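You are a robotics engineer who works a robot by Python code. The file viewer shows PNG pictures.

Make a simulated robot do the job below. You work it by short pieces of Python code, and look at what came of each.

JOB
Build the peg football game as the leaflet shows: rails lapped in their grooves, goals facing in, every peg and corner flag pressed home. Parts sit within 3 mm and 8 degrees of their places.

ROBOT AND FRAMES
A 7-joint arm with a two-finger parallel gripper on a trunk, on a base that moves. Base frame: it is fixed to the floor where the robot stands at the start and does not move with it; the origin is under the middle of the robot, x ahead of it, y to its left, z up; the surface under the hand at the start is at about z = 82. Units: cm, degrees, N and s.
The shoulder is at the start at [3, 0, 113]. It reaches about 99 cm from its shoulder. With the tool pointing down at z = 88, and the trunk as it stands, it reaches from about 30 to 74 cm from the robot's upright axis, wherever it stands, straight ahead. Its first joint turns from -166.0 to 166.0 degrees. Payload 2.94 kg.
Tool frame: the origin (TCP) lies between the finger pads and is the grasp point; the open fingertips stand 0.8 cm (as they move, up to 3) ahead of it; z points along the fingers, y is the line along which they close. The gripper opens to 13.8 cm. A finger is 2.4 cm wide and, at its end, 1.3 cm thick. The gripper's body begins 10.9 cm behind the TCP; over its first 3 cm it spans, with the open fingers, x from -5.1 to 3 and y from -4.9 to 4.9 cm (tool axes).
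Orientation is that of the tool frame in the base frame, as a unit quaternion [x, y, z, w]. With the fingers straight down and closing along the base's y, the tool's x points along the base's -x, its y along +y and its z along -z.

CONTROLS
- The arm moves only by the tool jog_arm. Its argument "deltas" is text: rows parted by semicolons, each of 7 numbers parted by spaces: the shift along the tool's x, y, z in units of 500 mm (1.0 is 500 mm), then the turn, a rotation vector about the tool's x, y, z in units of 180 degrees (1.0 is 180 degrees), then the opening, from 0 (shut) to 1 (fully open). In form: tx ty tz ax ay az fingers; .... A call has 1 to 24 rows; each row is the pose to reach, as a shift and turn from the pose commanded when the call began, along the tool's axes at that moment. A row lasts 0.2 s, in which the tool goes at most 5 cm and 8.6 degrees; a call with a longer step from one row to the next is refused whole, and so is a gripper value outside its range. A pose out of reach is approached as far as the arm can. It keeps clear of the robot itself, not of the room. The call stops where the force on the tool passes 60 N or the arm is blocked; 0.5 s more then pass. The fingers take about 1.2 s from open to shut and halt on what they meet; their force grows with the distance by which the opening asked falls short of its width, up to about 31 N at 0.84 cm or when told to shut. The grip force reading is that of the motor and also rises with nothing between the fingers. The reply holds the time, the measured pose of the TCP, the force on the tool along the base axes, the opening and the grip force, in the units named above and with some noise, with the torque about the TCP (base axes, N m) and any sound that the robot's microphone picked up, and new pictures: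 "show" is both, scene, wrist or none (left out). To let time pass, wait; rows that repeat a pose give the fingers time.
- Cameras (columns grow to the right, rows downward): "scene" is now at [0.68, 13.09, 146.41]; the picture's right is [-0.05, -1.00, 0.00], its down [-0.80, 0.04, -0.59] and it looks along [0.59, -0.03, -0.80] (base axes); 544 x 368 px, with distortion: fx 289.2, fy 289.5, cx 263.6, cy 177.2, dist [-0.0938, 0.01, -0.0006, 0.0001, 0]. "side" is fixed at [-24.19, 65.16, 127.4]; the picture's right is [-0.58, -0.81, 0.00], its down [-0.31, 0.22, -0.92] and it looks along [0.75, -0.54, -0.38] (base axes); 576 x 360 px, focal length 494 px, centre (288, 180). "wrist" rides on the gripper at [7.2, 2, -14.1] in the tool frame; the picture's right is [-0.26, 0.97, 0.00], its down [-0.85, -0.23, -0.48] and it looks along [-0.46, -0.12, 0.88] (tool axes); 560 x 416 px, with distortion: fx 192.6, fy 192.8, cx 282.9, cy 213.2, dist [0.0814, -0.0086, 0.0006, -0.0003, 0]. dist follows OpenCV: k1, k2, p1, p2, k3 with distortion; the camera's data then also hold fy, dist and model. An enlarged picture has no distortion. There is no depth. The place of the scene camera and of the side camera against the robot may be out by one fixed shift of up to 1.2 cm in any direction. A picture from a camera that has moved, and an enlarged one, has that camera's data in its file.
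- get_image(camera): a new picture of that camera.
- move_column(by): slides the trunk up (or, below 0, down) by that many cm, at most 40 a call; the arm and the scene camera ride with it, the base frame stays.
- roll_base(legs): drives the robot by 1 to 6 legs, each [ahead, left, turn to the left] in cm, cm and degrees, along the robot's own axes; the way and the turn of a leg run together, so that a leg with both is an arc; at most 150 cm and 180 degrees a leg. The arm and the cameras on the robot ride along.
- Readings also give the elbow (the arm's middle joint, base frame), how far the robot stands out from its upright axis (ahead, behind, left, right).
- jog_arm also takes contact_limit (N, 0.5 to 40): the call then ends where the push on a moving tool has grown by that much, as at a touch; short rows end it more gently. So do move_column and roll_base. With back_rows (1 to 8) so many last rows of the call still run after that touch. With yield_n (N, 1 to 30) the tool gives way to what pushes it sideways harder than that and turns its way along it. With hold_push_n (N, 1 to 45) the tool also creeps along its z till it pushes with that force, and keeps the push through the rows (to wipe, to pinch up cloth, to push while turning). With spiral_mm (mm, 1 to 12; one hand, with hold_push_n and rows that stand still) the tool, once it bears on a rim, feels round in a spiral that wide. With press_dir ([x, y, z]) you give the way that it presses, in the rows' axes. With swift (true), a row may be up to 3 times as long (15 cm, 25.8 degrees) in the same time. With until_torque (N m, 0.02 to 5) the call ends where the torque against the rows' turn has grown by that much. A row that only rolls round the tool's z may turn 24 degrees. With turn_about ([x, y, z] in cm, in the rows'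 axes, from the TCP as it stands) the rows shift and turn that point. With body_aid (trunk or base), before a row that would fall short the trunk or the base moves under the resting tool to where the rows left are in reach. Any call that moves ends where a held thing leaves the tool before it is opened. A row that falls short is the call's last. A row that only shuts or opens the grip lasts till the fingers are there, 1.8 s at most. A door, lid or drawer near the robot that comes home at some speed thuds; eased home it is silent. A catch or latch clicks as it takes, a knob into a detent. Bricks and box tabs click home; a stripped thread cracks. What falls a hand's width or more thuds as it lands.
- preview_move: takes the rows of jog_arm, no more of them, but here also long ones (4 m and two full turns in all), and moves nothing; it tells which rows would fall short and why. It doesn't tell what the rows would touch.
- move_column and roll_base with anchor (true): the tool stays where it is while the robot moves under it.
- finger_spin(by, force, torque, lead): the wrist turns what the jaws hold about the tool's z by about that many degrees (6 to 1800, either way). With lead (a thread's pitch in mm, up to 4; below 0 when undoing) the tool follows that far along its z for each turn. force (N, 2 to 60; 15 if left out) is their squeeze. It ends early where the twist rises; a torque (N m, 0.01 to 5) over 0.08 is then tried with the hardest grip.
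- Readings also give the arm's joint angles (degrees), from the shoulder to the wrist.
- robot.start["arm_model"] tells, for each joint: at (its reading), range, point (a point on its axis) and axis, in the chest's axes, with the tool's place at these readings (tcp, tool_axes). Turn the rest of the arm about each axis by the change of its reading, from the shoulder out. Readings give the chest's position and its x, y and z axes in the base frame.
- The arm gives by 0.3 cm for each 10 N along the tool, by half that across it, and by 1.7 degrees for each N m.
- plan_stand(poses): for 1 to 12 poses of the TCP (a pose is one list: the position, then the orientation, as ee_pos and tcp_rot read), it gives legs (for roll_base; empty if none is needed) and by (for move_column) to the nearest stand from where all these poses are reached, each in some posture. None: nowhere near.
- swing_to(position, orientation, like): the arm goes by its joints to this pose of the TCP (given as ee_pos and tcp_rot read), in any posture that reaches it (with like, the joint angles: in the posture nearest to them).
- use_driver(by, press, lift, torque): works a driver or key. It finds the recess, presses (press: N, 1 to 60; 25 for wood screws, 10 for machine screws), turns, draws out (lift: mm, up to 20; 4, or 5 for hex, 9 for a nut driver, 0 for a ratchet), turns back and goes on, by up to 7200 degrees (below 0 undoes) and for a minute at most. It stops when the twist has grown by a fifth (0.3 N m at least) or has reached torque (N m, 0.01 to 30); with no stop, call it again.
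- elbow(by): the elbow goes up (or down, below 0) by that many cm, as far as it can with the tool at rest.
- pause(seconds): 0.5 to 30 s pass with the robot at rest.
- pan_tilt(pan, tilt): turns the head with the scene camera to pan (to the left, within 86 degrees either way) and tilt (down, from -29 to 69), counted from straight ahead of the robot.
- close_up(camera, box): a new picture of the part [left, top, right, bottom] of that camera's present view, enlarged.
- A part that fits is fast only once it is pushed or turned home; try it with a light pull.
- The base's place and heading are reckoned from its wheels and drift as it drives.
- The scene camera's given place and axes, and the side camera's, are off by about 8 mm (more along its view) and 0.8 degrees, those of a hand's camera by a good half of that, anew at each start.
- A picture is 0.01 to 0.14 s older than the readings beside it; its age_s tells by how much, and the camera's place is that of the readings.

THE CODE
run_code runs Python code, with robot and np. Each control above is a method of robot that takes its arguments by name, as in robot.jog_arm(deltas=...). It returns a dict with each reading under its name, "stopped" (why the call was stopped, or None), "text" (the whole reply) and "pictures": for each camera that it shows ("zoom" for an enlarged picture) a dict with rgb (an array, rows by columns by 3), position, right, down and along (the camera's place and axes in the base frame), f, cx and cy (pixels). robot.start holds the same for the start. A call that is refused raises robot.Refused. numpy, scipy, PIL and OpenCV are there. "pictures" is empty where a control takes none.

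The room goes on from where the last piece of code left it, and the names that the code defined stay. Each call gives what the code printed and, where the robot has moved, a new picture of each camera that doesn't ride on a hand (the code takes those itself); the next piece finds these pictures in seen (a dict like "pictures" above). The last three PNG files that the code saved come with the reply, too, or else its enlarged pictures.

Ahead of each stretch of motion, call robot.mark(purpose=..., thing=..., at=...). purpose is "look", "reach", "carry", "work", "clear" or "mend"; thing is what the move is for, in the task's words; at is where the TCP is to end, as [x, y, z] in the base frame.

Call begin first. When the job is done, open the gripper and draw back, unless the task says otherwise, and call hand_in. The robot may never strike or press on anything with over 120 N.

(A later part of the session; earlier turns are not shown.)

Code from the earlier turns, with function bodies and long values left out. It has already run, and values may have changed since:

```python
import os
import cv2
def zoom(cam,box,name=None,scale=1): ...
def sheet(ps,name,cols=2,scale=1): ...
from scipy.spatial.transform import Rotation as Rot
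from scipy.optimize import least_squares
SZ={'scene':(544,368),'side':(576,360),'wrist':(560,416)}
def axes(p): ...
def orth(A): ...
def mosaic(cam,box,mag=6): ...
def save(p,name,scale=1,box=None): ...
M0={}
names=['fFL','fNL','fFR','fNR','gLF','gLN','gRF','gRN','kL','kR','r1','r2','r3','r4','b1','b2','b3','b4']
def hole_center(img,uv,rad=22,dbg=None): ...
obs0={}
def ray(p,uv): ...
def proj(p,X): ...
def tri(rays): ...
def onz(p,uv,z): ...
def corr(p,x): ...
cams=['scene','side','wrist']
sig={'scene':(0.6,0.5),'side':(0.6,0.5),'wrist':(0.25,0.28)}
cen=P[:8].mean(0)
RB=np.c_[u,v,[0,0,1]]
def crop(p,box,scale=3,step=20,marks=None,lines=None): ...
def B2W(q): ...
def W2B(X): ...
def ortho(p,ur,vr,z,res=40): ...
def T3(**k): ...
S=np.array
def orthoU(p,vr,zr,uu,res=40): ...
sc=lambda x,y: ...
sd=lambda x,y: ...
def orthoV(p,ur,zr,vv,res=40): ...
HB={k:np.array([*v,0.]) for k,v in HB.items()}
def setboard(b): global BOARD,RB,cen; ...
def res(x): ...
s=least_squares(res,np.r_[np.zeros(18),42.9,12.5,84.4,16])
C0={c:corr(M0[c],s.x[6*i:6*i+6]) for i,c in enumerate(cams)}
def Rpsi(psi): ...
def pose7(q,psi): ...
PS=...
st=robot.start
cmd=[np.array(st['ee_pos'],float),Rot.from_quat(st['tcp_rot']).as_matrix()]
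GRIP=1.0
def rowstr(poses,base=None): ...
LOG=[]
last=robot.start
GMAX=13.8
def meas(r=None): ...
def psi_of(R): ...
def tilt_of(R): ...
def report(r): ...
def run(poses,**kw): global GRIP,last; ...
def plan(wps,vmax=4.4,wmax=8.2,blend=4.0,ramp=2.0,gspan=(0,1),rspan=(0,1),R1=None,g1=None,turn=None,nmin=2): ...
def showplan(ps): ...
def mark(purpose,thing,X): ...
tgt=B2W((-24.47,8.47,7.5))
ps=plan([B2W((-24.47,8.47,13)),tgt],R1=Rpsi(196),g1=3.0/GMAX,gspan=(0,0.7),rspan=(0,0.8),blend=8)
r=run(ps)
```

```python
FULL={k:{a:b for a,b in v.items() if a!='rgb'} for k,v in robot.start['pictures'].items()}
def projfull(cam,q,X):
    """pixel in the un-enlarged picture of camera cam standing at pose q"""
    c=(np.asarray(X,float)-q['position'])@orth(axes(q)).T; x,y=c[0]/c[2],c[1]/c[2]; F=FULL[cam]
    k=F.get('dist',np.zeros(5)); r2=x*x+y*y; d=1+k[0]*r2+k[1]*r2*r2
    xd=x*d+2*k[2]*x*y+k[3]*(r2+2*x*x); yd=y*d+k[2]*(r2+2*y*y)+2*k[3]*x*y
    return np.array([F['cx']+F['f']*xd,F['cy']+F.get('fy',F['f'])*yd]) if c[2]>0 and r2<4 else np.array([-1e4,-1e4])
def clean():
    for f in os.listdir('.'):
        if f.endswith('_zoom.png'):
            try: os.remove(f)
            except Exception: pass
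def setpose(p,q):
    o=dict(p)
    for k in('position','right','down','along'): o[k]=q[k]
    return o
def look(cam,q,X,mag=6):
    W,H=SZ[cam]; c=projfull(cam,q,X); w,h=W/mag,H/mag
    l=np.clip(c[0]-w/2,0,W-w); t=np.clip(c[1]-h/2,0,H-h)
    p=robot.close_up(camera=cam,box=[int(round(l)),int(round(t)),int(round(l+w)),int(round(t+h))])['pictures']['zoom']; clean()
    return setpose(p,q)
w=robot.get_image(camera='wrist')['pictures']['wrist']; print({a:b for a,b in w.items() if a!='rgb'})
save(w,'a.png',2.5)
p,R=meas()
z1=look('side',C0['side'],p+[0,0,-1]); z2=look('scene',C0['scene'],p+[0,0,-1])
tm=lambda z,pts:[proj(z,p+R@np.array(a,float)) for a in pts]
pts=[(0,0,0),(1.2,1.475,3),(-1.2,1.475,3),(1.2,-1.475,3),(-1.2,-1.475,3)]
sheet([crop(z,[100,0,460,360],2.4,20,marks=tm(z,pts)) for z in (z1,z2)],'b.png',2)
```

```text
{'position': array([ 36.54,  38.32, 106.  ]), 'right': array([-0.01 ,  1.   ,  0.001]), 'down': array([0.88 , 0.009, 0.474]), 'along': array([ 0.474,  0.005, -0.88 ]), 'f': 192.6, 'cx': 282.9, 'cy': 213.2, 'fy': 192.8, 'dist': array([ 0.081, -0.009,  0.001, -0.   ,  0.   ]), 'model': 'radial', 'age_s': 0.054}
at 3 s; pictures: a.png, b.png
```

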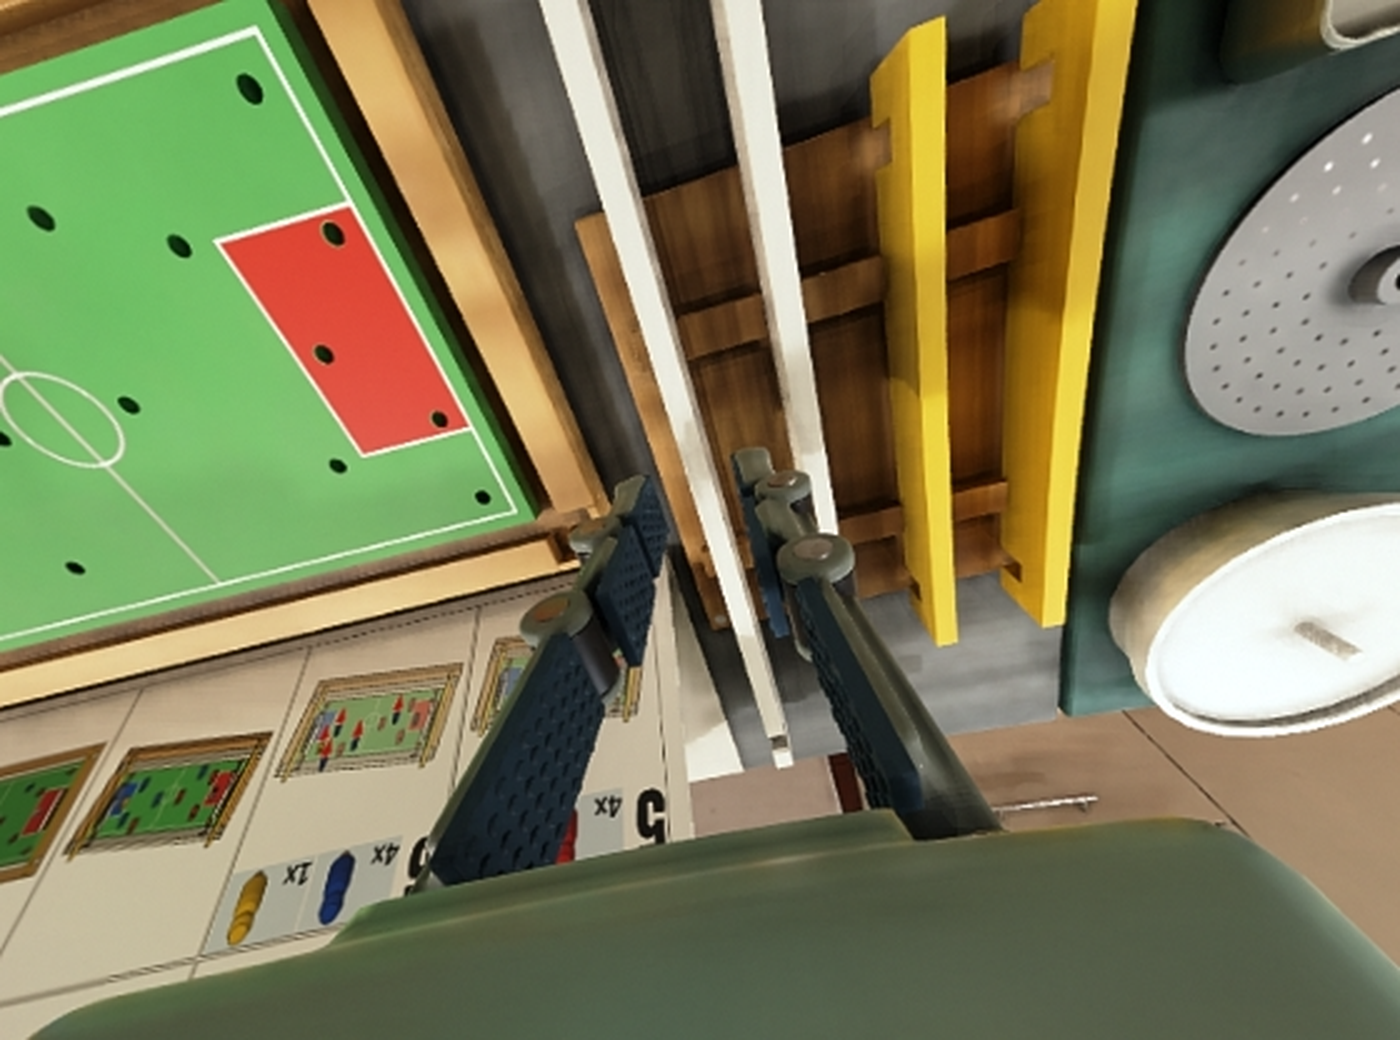

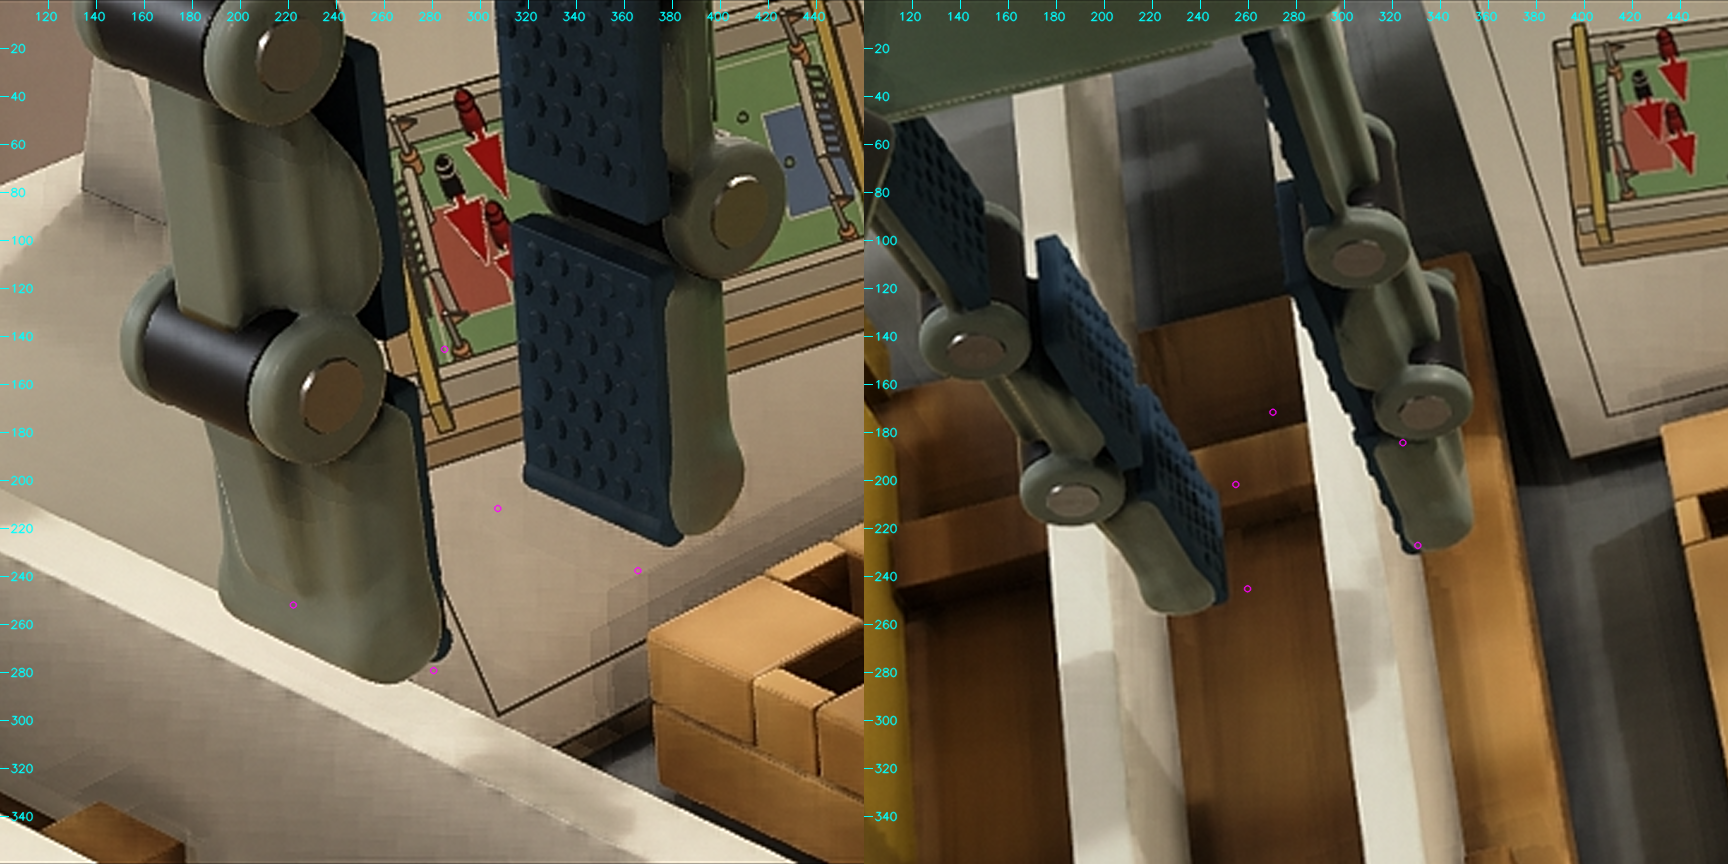

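```python
RES=60
def patch(p,q,half,z=0):
    n=int(round(half*RES)); g=(np.arange(-n,n+1))/RES
    U,V=np.meshgrid(q[0]+g,q[1]-g); uv=proj(p,B2W(np.stack([U,V,np.full_like(U,z)],-1)))-0.5
    H,W=p['rgb'].shape[:2]
    ok=uv[...,0].min()>=0 and uv[...,1].min()>=0 and uv[...,0].max()<W-1 and uv[...,1].max()<H-1
    return cv2.remap(p['rgb'],uv[...,0].astype(np.float32),uv[...,1].astype(np.float32),cv2.INTER_CUBIC).astype(np.float32),ok
FE={n:(HB[n],'h') for n in names}
for su in(-1,1):
    for sv in(-1,1):
        FE['c%d%d'%(su,sv)]=(S([15.25*su,8.25*sv,0]),'l'); FE['x%d%d'%(su,sv)]=(S([10.13*su,4.06*sv,0]),'l'); FE['y%d%d'%(su,sv)]=(S([15.25*su,4.06*sv,0]),'l')
    FE['m%d'%su]=(S([0,8.25*su,0]),'l'); FE['o%d'%su]=(S([0,1.86*su,0]),'l')
chan=lambda a,k:(a.max(2) if k=='h' else a.min(2))
TPL={}
g=(np.arange(-33,34))/RES; rr=np.hypot(*np.meshgrid(g,g))
for n,(q,k) in FE.items():
    if k=='h': TPL[n]=cv2.GaussianBlur((np.clip((rr-0.35)*RES+0.5,0,1)).astype(np.float32),(0,0),1.0)
    else: TPL[n]=(chan(patch(C0['wrist'],q,0.5)[0],k)+chan(patch(C0['scene'],q,0.5)[0],k))/2
def match(p,n,search=0.3):
    q,k=FE[n]; T=TPL[n]; h=(T.shape[0]-1)//2
    a,ok=patch(p,q,h/RES+search)
    if not ok: return None
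    a=chan(a,k)
    if k=='h':
        bg=np.percentile(a,70); a=np.clip(a,0.35*bg,0.9*bg)
    m=cv2.matchTemplate(a,T,cv2.TM_CCOEFF_NORMED); j,i=np.unravel_index(m.argmax(),m.shape)
    if not(0<i<m.shape[1]-1 and 0<j<m.shape[0]-1): return None
    di=0.5*(m[j,i-1]-m[j,i+1])/(m[j,i-1]-2*m[j,i]+m[j,i+1]); dj=0.5*(m[j-1,i]-m[j+1,i])/(m[j-1,i]-2*m[j,i]+m[j+1,i])
    c=(m.shape[0]-1)/2
    uv=proj(p,B2W(q+[(i+di-c)/RES,-(j+dj-c)/RES,0]))
    return S([(uv[0]-p['cx'])/p['f'],(uv[1]-p['cy'])/p['f']]),float(m[j,i])
def nproj(q,X):
    c=(X-q['position'])@orth(axes(q)).T; return c[...,:2]/c[...,2:]
def pnp(p,search=0.8,thr=0.9,verbose=True,prior=(0.5,0.6),skip=()):
    q=p; x=np.zeros(6)
    for it,(se,th) in enumerate([(search,0.8),(0.15,thr),(0.1,thr)]):
        ob={n:match(q,n,se) for n in FE if n not in skip}; ob={n:o[0] for n,o in ob.items() if o is not None and o[1]>th}
        if len(ob)<3: print('pnp: too few',len(ob)); return p,ob
        X=B2W(S([FE[n][0] for n in ob])); O=S(list(ob.values())); D=np.linalg.norm(X-p['position'],axis=1)[:,None]
        f=lambda x:np.r_[((nproj(corr(p,x),X)-O)*D/0.01).ravel(),x[:3]/prior[0],x[3:]/prior[1]]
        so=least_squares(f,x,loss='soft_l1',f_scale=2); x=so.x; q=corr(p,x)
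    e=np.linalg.norm(so.fun[:-6].reshape(-1,2),axis=1)*0.01
    if verbose: print('pnp n=%d rms %.3f max %.3f cm corr'%(len(ob),np.sqrt((e**2).mean()),e.max()),x)
    return q,{n:o for (n,o),ee in zip(ob.items(),e) if ee<0.04}
HE=np.zeros(6)   # hand camera mount error, in its own axes
def hefix(p,he=None):
    he=HE if he is None else he; A=orth(axes(p)); q=dict(p)
    q['position']=np.array(p['position'],float)+he[:3]@A
    q['right'],q['down'],q['along']=Rot.from_rotvec(np.radians(he[3:])).as_matrix().T@A; return q
A_=orth(axes(M0['wrist'])); HE=np.r_[A_@s.x[12:15],A_@s.x[15:18]]
print(axes(hefix(M0['wrist']))-axes(C0['wrist']))
VIEWS=[]
def addview(raw,ob,r): VIEWS.append(dict(raw={k:raw[k] for k in('position','right','down','along')},ob=ob,tool=meas(r)))
q,ob=pnp(C0['wrist']); addview(M0['wrist'],ob,robot.start)
for c in('scene','side'): q,ob=pnp(C0[c],thr=0.85); obs0[c+'n']=ob
m1=mosaic('wrist',[0,0,420,320],3)
W1,ob=pnp(hefix(m1)); addview(m1,ob,last); print(list(ob))
save(ortho(W1,(-42,0),(-10,28),2.2,35),'a.png')
```

```text
[[ 0.  0. -0.]
 [ 0.  0. -0.]
 [ 0.  0.  0.]]
pnp n=34 rms 0.005 max 0.015 cm corr [-0.005  0.002 -0.003 -0.002 -0.01  -0.001]
pnp n=34 rms 0.005 max 0.009 cm corr [-0.009 -0.001  0.     0.001 -0.003 -0.   ]
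pnp n=34 rms 0.012 max 0.018 cm corr [-0.027  0.012  0.013  0.006  0.002  0.005]
pnp n=20 rms 0.025 max 0.057 cm corr [-0.028  0.398  0.016 -0.195  0.057  0.017]
['fFL', 'fNL', 'gLF', 'gLN', 'kL', 'r1', 'r2', 'r3', 'r4', 'b3', 'b4', 'c-1-1', 'x-1-1', 'y-1-1', 'c-11', 'x-11', 'y-11', 'm1']
at 3 s; pictures: a.png
```

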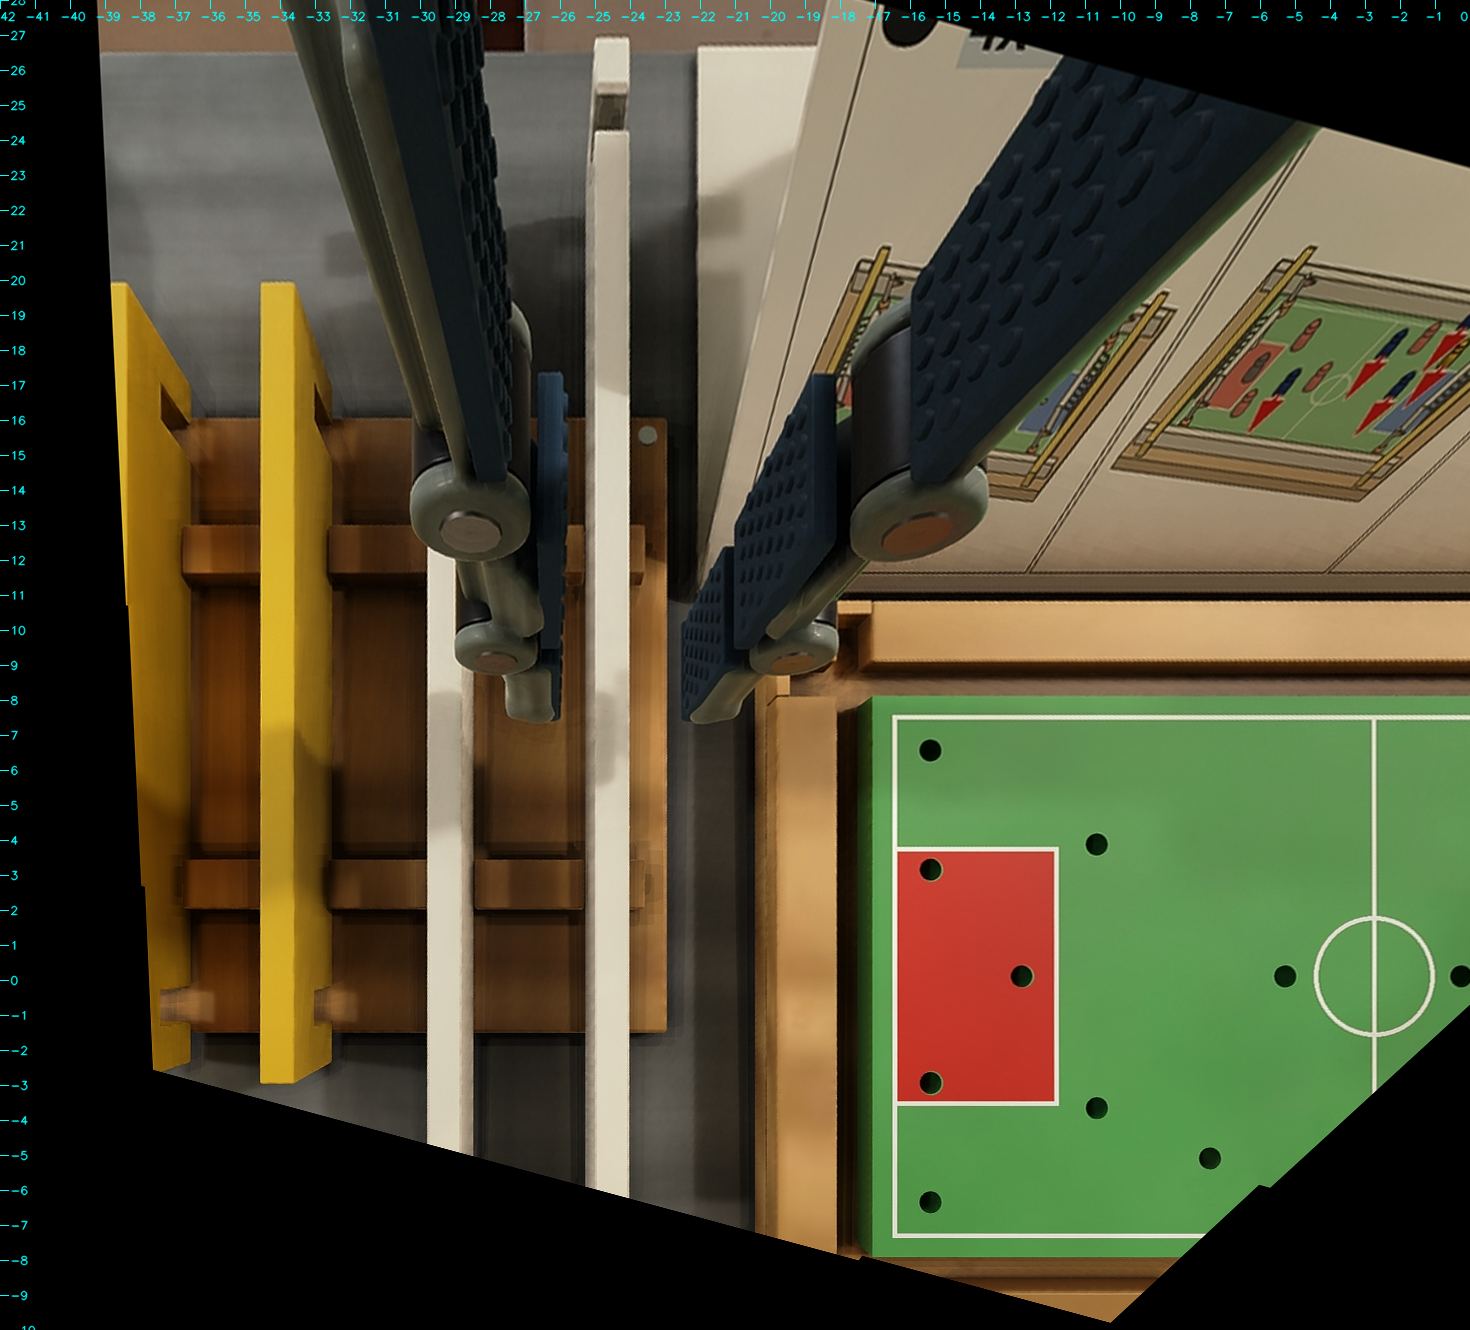

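```python
def bundle(verbose=True,sv=(0.04,0.06),use=None):
    global HE,C0
    V=VIEWS if use is None else [VIEWS[i] for i in use]
    def res(x):
        setboard(x[:4]); he=x[4:10]; r=[he[:3]/0.25,he[3:]/0.28]
        for i,c in enumerate(('scene','side')):
            xx=x[10+6*i:16+6*i]; ob=obs0[c+'n']; X=B2W(S([FE[n][0] for n in ob]))
            r+=[((nproj(corr(M0[c],xx),X)-S(list(ob.values())))*80/0.012).ravel(),xx[:3]/0.6,xx[3:]/0.5]
        for i,v in enumerate(V):
            xx=x[22+6*i:28+6*i]; q=corr(hefix(v['raw'],he),xx); X=B2W(S([FE[n][0] for n in v['ob']])); D=np.linalg.norm(X-q['position'],axis=1)[:,None]
            r+=[((nproj(q,X)-S(list(v['ob'].values())))*D/0.015).ravel(),xx[:3]/sv[0],xx[3:]/sv[1]]
        return np.concatenate(r)
    so=least_squares(res,np.r_[BOARD,HE,np.zeros(12+6*len(V))]); res(so.x); x=so.x
    HE=x[4:10].copy()
    C0={'scene':corr(M0['scene'],x[10:16]),'side':corr(M0['side'],x[16:22]),'wrist':corr(hefix(M0['wrist']),x[22:28])}
    if verbose:
        sd_=np.sqrt(np.diag(np.linalg.inv(so.jac.T@so.jac)))
        print('cost',round(so.cost,1),'board',x[:4],'+-',sd_[:4],'\nHE',HE,'+-',sd_[4:10]); print(x[10:].reshape(-1,6)[-12:])
    return x
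cmdW=cmd[0].copy()
x=bundle()
W1,ob=pnp(hefix(m1))
z1=setpose(z1,C0['side']); z2=setpose(z2,C0['scene'])
p,R=meas()
zw=look('wrist',W1,p+R@S([0,0,2.5]),5)
save(crop(zw,[0,0,560,416],2.5,20),'a.png')
print('TCP in board',W2B(p))
for nm,rs in [('right near',[ray(z1,(379,228)),ray(z2,(328,230))]),('left near',[ray(z1,(282,276)),ray(z2,(250,251))])]:
    X,e=tri(rs); print(nm,W2B(X),R.T@(X-p),np.round(e,2))
```

```text
cost 49.1 board [43.308 12.456 84.654 15.871] +- [0.172 0.217 0.217 0.154] 
HE [0.021 0.316 0.234 0.444 0.23  0.017] +- [0.205 0.176 0.205 0.056 0.088 0.138]
[[ 1.066 -0.147 -0.03   0.566 -0.338  0.303]
 [ 1.073  0.412  0.312 -0.079  0.347 -0.503]
 [-0.003 -0.071 -0.008  0.032 -0.018 -0.011]
 [-0.006  0.07   0.007 -0.026  0.029  0.015]]
pnp n=20 rms 0.025 max 0.057 cm corr [-0.007  0.07   0.005 -0.026  0.031  0.02 ]
TCP in board [-24.792   7.851   7.206]
right near [-23.002   6.576   4.696] [ 1.271 -1.795  2.508] [0.03 0.03]
left near [-26.26    6.657   4.593] [1.189 1.462 2.618] [0.01 0.01]
at 3 s; pictures: a.png
```

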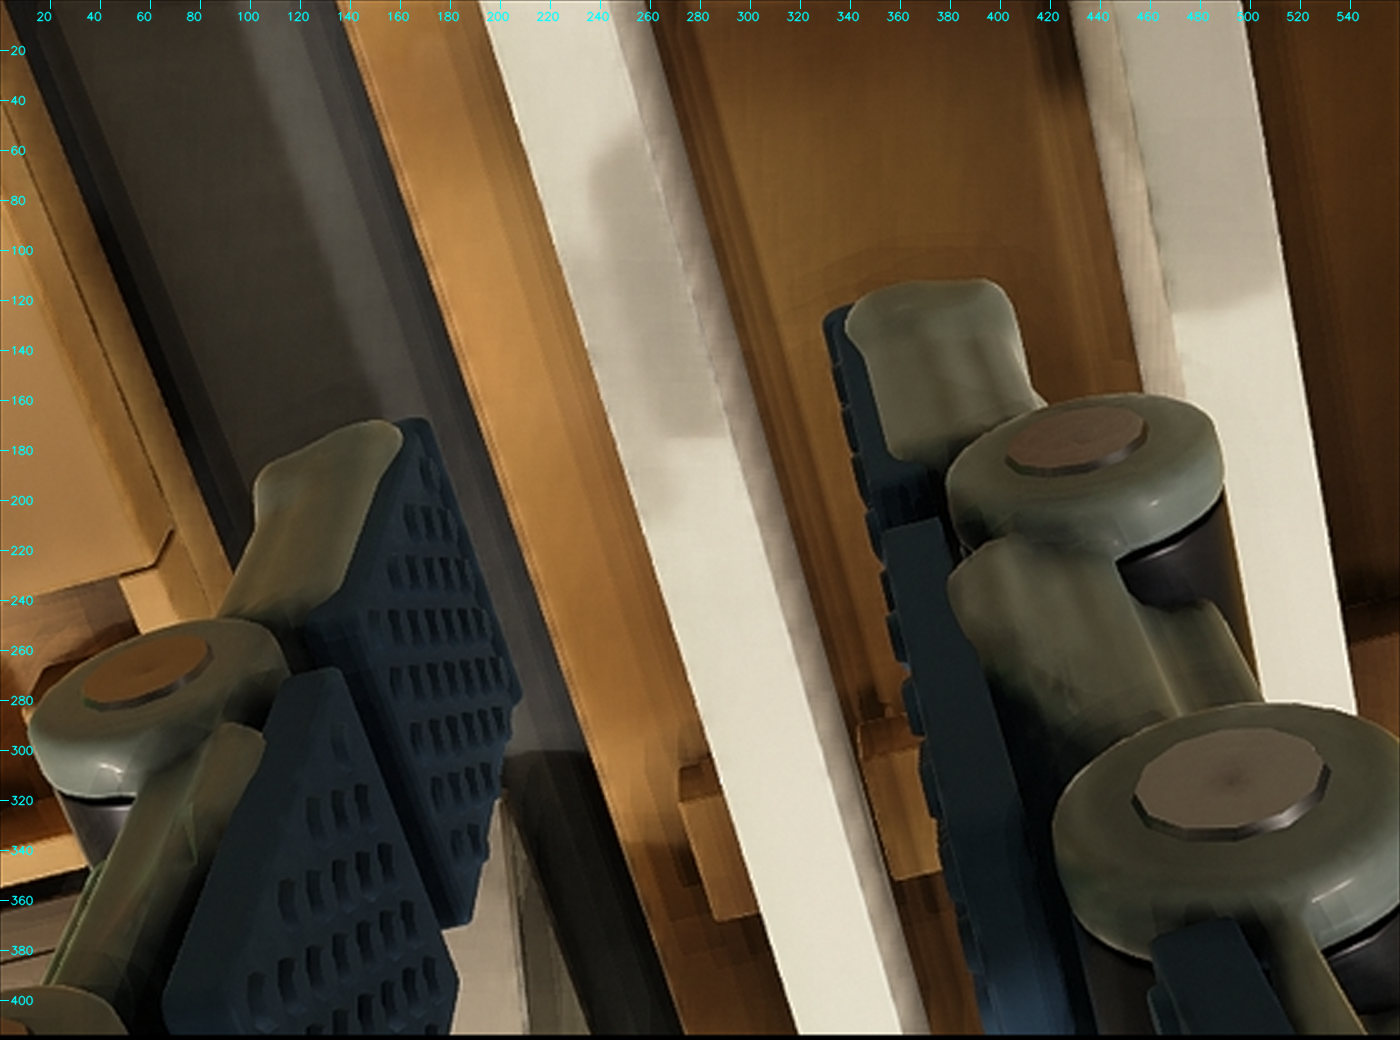

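```python
caps={}
for nm,rs in [('Ld',[ray(z1,(238,164.5)),ray(z2,(188,208.5)),ray(zw,(430.5,175))]),('Rd',[ray(z1,(409.5,88.5)),ray(z2,(334,172)),ray(zw,(58,268))]),('Lm',[ray(z1,(221,24)),ray(z2,(147,146)),ray(zw,(492.5,312))]),('Rtip',[ray(z1,(379,228)),ray(z2,(328,230)),ray(zw,(170,168))]),('Ltip',[ray(z1,(282,276)),ray(z2,(250,251)),ray(zw,(331,125))])]:
    X,e=tri(rs); caps[nm]=X; print(nm,W2B(X),R.T@(X-p),np.round(e,2))
print('mid',W2B((caps['Ld']+caps['Rd'])/2))
print('cam in tool',R.T@(W1['position']-p), 'nominal',R.T@(m1['position']-p))
```

```text
Ld [-27.466   6.421   8.431] [ 1.432  2.677 -1.216] [0.02 0.01 0.01]
Rd [-21.727   6.397   8.429] [ 1.456 -3.062 -1.228] [0.02 0.01 0.01]
Lm [-27.567   6.45   12.405] [ 1.409  2.787 -5.19 ] [0.02 0.03 0.01]
Rtip [-23.023   6.58    4.691] [ 1.266 -1.775  2.513] [0.04 0.03 0.04]
Ltip [-26.214   6.634   4.597] [1.212 1.416 2.614] [0.06 0.04 0.09]
mid [-24.597   6.409   8.43 ]
cam in tool [  6.918   1.956 -14.073] nominal [  7.312   1.969 -14.123]
at 3 s; pictures: none, as the robot has not moved
```

```python
TC=[]  # (view tool pose, point in board frame, tool axis, value, sigma)
TC.append(((p,R),S([-24.597,6.409,8.43]),1,0.0,0.03)); TC.append(((p,R),S([-24.62,6.607,4.64]),0,1.2,0.05)); TC.append(((p,R),S([-24.62,6.607,4.64]),2,2.6,0.1))
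def bundle(verbose=True,sv=(0.04,0.06),use=None):
    global HE,C0
    V=VIEWS if use is None else [VIEWS[i] for i in use]
    def res(x):
        setboard(x[:4]); he=x[4:10]; r=[he[:3]/0.25,he[3:]/0.28]
        for i,c in enumerate(('scene','side')):
            xx=x[10+6*i:16+6*i]; ob=obs0[c+'n']; X=B2W(S([FE[n][0] for n in ob]))
            r+=[((nproj(corr(M0[c],xx),X)-S(list(ob.values())))*80/0.012).ravel(),xx[:3]/0.8,xx[3:]/0.5]
        for i,v in enumerate(V):
            xx=x[22+6*i:28+6*i]; q=corr(hefix(v['raw'],he),xx); X=B2W(S([FE[n][0] for n in v['ob']])); D=np.linalg.norm(X-q['position'],axis=1)[:,None]
            r+=[((nproj(q,X)-S(list(v['ob'].values())))*D/0.015).ravel(),xx[:3]/sv[0],xx[3:]/sv[1]]
        r.append([((Rr.T@(B2W(qb)-pp))[ax]-val)/sg for (pp,Rr),qb,ax,val,sg in TC])
        return np.concatenate(r)
    so=least_squares(res,np.r_[BOARD,HE,np.zeros(12+6*len(V))]); res(so.x); x=so.x
    HE=x[4:10].copy()
    C0={'scene':corr(M0['scene'],x[10:16]),'side':corr(M0['side'],x[16:22]),'wrist':corr(hefix(M0['wrist']),x[22:28])}
    if verbose:
        sd_=np.sqrt(np.diag(np.linalg.inv(so.jac.T@so.jac)))
        print('cost',round(so.cost,1),'board',x[:4],'+-',sd_[:4],'\nHE',HE,'+-',sd_[4:10]); print(x[22:].reshape(-1,6)[-12:],so.fun[-len(TC):])
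    return x
x=bundle()
print('now',W2B(meas()[0]))
def RB_(dpsi): return Rpsi(BOARD[3]+dpsi)
def aim(qb,R):
    """command that makes up for the offset seen between command and reading"""
    pm,Rm=meas(); return B2W(qb)+(cmd[0]-pm),(cmd[1]@Rm.T)@R
tp,tR=aim((-24.53,8.46,3.15),RB_(180))
mark('reach','first white rail',B2W((-24.53,8.46,3.15)))
ps=plan([tp+[0,0,2.2],tp],R1=tR,vmax=2.0,blend=1.5,rspan=(0,0.6))
r=run(ps)
```

```text
cost 48.0 board [43.333 12.65  84.63  15.949] +- [0.072 0.032 0.092 0.121] 
HE [ 0.202  0.293  0.248  0.446  0.267 -0.051] +- [0.046 0.07  0.088 0.056 0.076 0.111]
[[-0.008 -0.069 -0.008  0.033 -0.014 -0.009]
 [-0.001  0.074  0.006 -0.026  0.025  0.017]] [-0.132 -0.073 -0.08 ]
now [-24.602   7.808   7.23 ]
t 4.0 stop None | B [-24.56   8.48   3.29] psi 195.98 tilt [ 0.21 -0.15] | cmdB [-24.55   8.59   3.46] psi 196.08 | F [-1.   0.4 -0.2] M [-0.02 -0.03  0.02] gap 2.95 gf 0.0
    {"joints allow a turn about the tool's z of": [180.0, -230.0]}
at 4 s; pictures: scene, side
```

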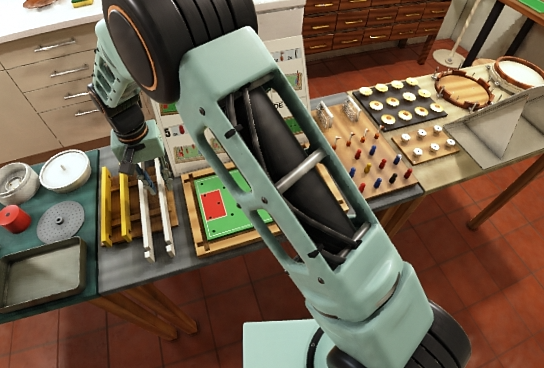

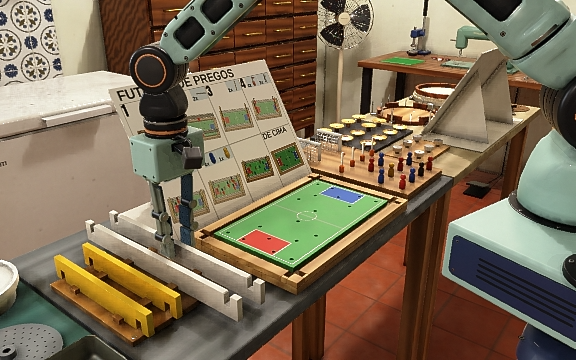

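```python
def grip(gap,**kw):
    return run([(cmd[0].copy(),cmd[1].copy(),gap/GMAX)],**kw)
def wview(box=(0,0,560,330),mag=3,add=True,search=0.5,**k):
    m=mosaic('wrist',list(box),mag); q,ob=pnp(hefix(m),search=search,**k)
    if add and len(ob)>=8: addview(m,ob,last)
    return q
r=grip(0)
G=meas(); 
Wq=wview()
z1=look('side',C0['side'],G[0]+[0,0,-1.5])
save(ortho(Wq,(-36,-10),(-10,28),2.2,35),'a.png'); save(z1,'b.png',2)
```

```text
t 4.7 stop None | B [-24.52   8.41   3.41] psi 195.98 tilt [ 0.21 -0.15] | cmdB [-24.55   8.59   3.46] psi 196.08 | F [-0.1  0.   0.7] M [ 0.    0.04 -0.02] gap 1.02 gf 30.7
    {'mean force': [0.26, -0.35, 0.21], "joints allow a turn about the tool's z of": [180.0, -230.0]}
pnp n=12 rms 0.025 max 0.040 cm corr [-0.027 -0.055 -0.005  0.084 -0.025  0.059]
at 5 s; pictures: scene, side, a.png, b.png
```

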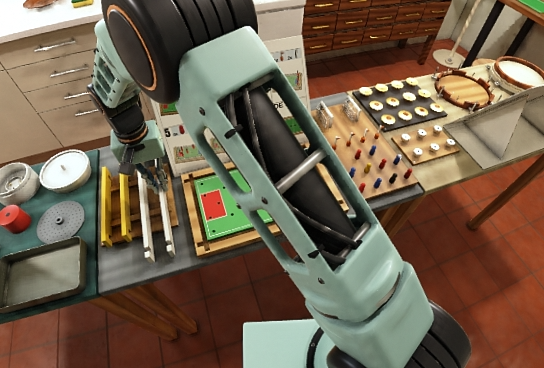

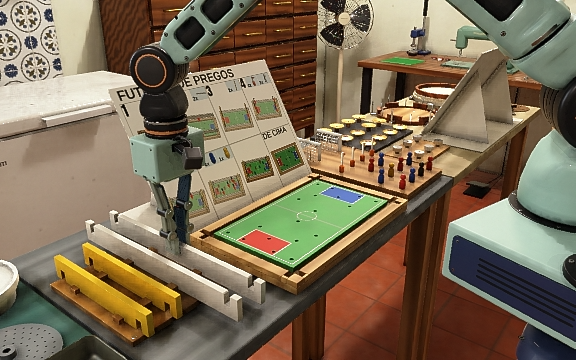

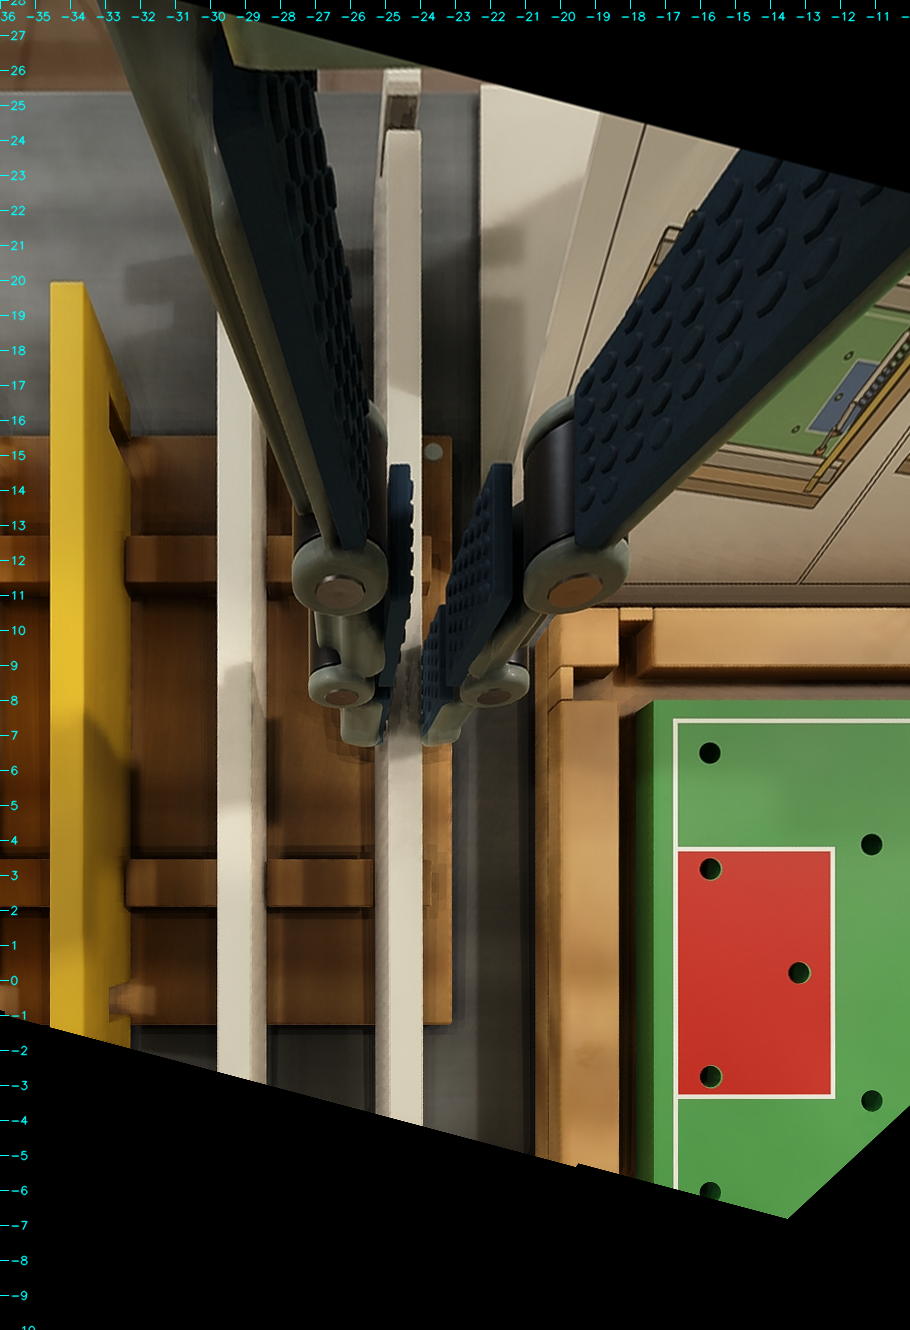

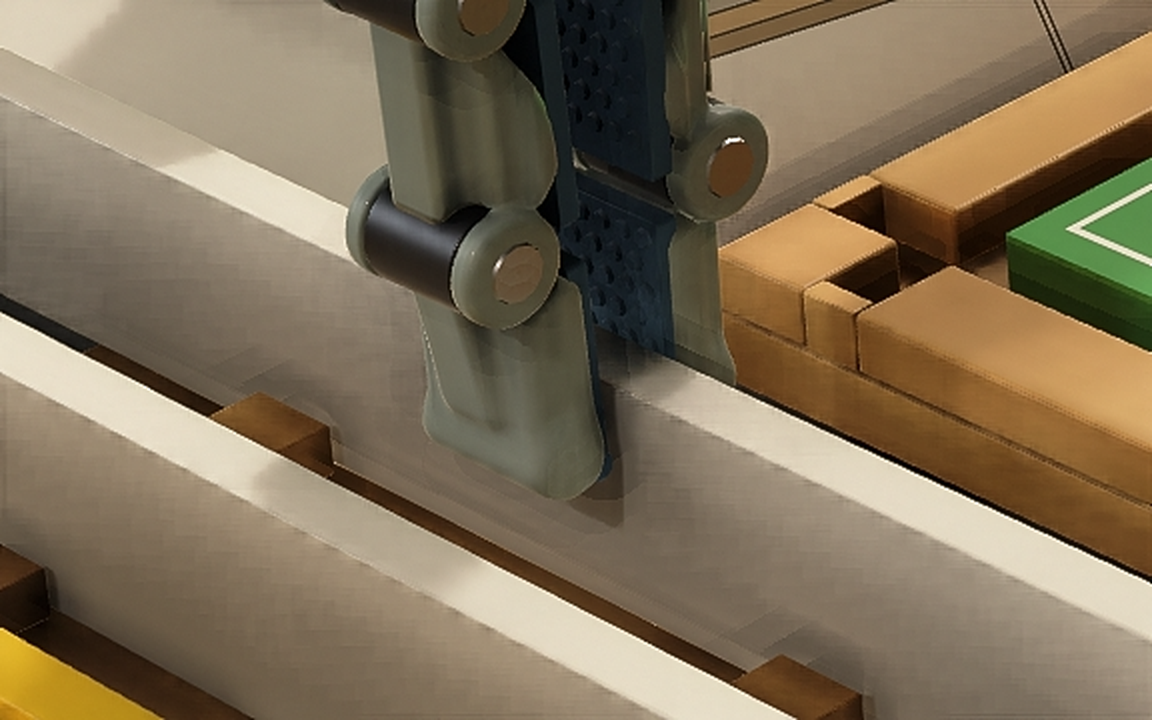

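```python
def rail_in_tool(G,cb,ax):
    """rail frame (x along, z up, origin bottom centre) in the tool frame"""
    Rr=RB@np.c_[ax,np.cross([0,0,1],ax),[0,0,1]]
    return G[1].T@(B2W(cb)-G[0]),G[1].T@Rr
held=rail_in_tool(G,(-24.47,8.46,-1.4),S([0,-1.,0]))
def clearance(ps,held,L):
    worst=99;low=99
    for p,R,g in ps:
        for s_ in np.linspace(-L/2,L/2,40):
            q=W2B(p+R@(held[0]+held[1]@S([s_,0,0])))
            vleaf=12.3+0.70*(q[2]+1)
            du=abs(q[0])-21.0; dv=vleaf-q[1]
            d=max(du,dv) if min(du,dv)<0 else np.hypot(du,dv)
            worst=min(worst,d-0.5)
            if q[0]<-27 and -10.5<q[1]<27.5: low=min(low,q[2]-2.2)
    return round(worst,2),round(low,2)
def tool_for(held,cb,ax):
    Rr=RB@np.c_[ax,np.cross([0,0,1],ax),[0,0,1]]; R=Rr@held[1].T
    return B2W(cb)-R@held[0],R
tp,tR=tool_for(held,(0,9.5,0.5),S([1.,0,0]))
print(W2B(tp),psi_of(tR),tilt_of(tR))
off=cmd[0]-meas()[0]; 
ps=plan([cmd[0]+[0,0,6.5],B2W((-19,3.5,10)),B2W((-4,8,9)),tp+off+[0,0,2.0],tp+off],R1=(cmd[1]@meas()[1].T)@tR,vmax=3.6,wmax=7.5,blend=[2,6,5,1.2],rspan=(0.13,0.72),ramp=3)
print(len(ps),clearance(ps,held,37)); showplan(ps)
print(robot.preview_move(deltas=rowstr(ps))['text'])
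```

```text
[0.051 9.447 5.31 ] 285.98436004825066 [0.145 0.211]
19 (np.float64(3.01), np.float64(2.36))
[-24.5   8.6   4.1] 196.1 0.0
[-24.5   8.6   5.8] 196.1 0.0
[-24.5   8.6   8.5] 197.8 0.0
[-23.4   7.6   9.9] 205.3 0.0
[-22.1   6.4  10. ] 212.8 0.0
[-20.9   5.4  10. ] 220.3 0.0
[-19.5   4.8   9.9] 227.8 0.0
[-18.1   4.6   9.9] 235.3 0.0
[-16.7   4.6   9.8] 242.8 0.0
[-15.3   4.7   9.7] 250.3 0.0
[-13.9   5.1   9.7] 257.8 0.0
[-12.4   5.5   9.6] 265.3 0.0
[-10.8   6.    9.5] 272.8 0.0
[-9.   6.5  9.3] 280.3 0.0
[-6.4  7.3  9.1] 286.1 0.0
[-3.1  8.4  8.5] 286.1 0.0
[-0.5  9.4  7.5] 286.1 0.0
[0.  9.6 5.9] 286.1 0.0
[0.  9.6 5.4] 286.1 0.0
every row is in reach
at 5 s; pictures: scene, side
```

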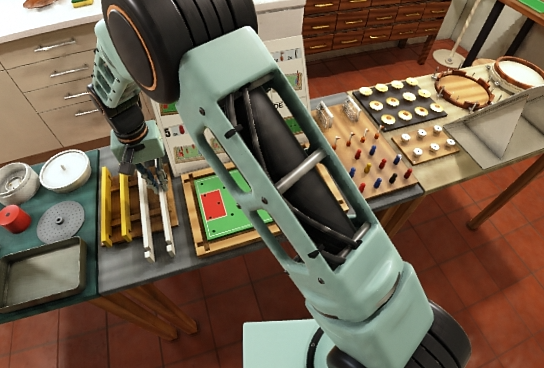

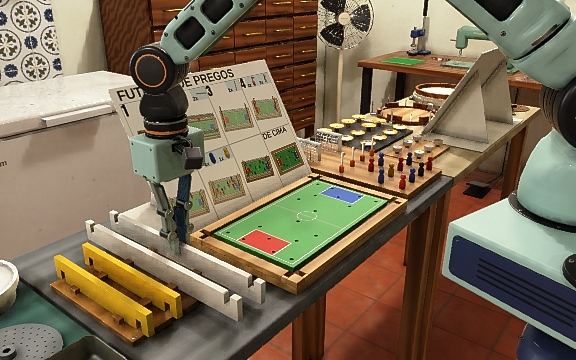

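```python
ps=plan([cmd[0]+[0,0,6.5],B2W((-19,3.5,10)),B2W((-4,8,9)),tp+off+[0,0,2.2],tp+off+[0,0,0.2]],R1=(cmd[1]@meas()[1].T)@tR,vmax=3.6,wmax=7.5,blend=[2,6,5,1.2],rspan=(0.14,0.72),ramp=3)
mark('carry','first white rail',B2W((0,9.5,3.8)))
r=run(ps)
mW=mosaic('wrist',[0,0,560,380],3); Wq,ob=pnp(hefix(mW)); addview(mW,ob,last)
save(Wq,'a.png',1)
```

```text
t 9.2 stop None | B [0.13 9.58 5.58] psi 285.85 tilt [0.21 0.3 ] | cmdB [0.03 9.63 5.56] psi 286.08 | F [-0.3  0.1 -0.3] M [-0.01  0.01 -0.01] gap 1.02 gf 30.7
    {"joints allow a turn about the tool's z of": [300.0, -130.0]}
pnp n=20 rms 0.016 max 0.028 cm corr [-0.086 -0.018 -0.08  -0.021 -0.022  0.02 ]
at 9 s; pictures: scene, side, a.png
```

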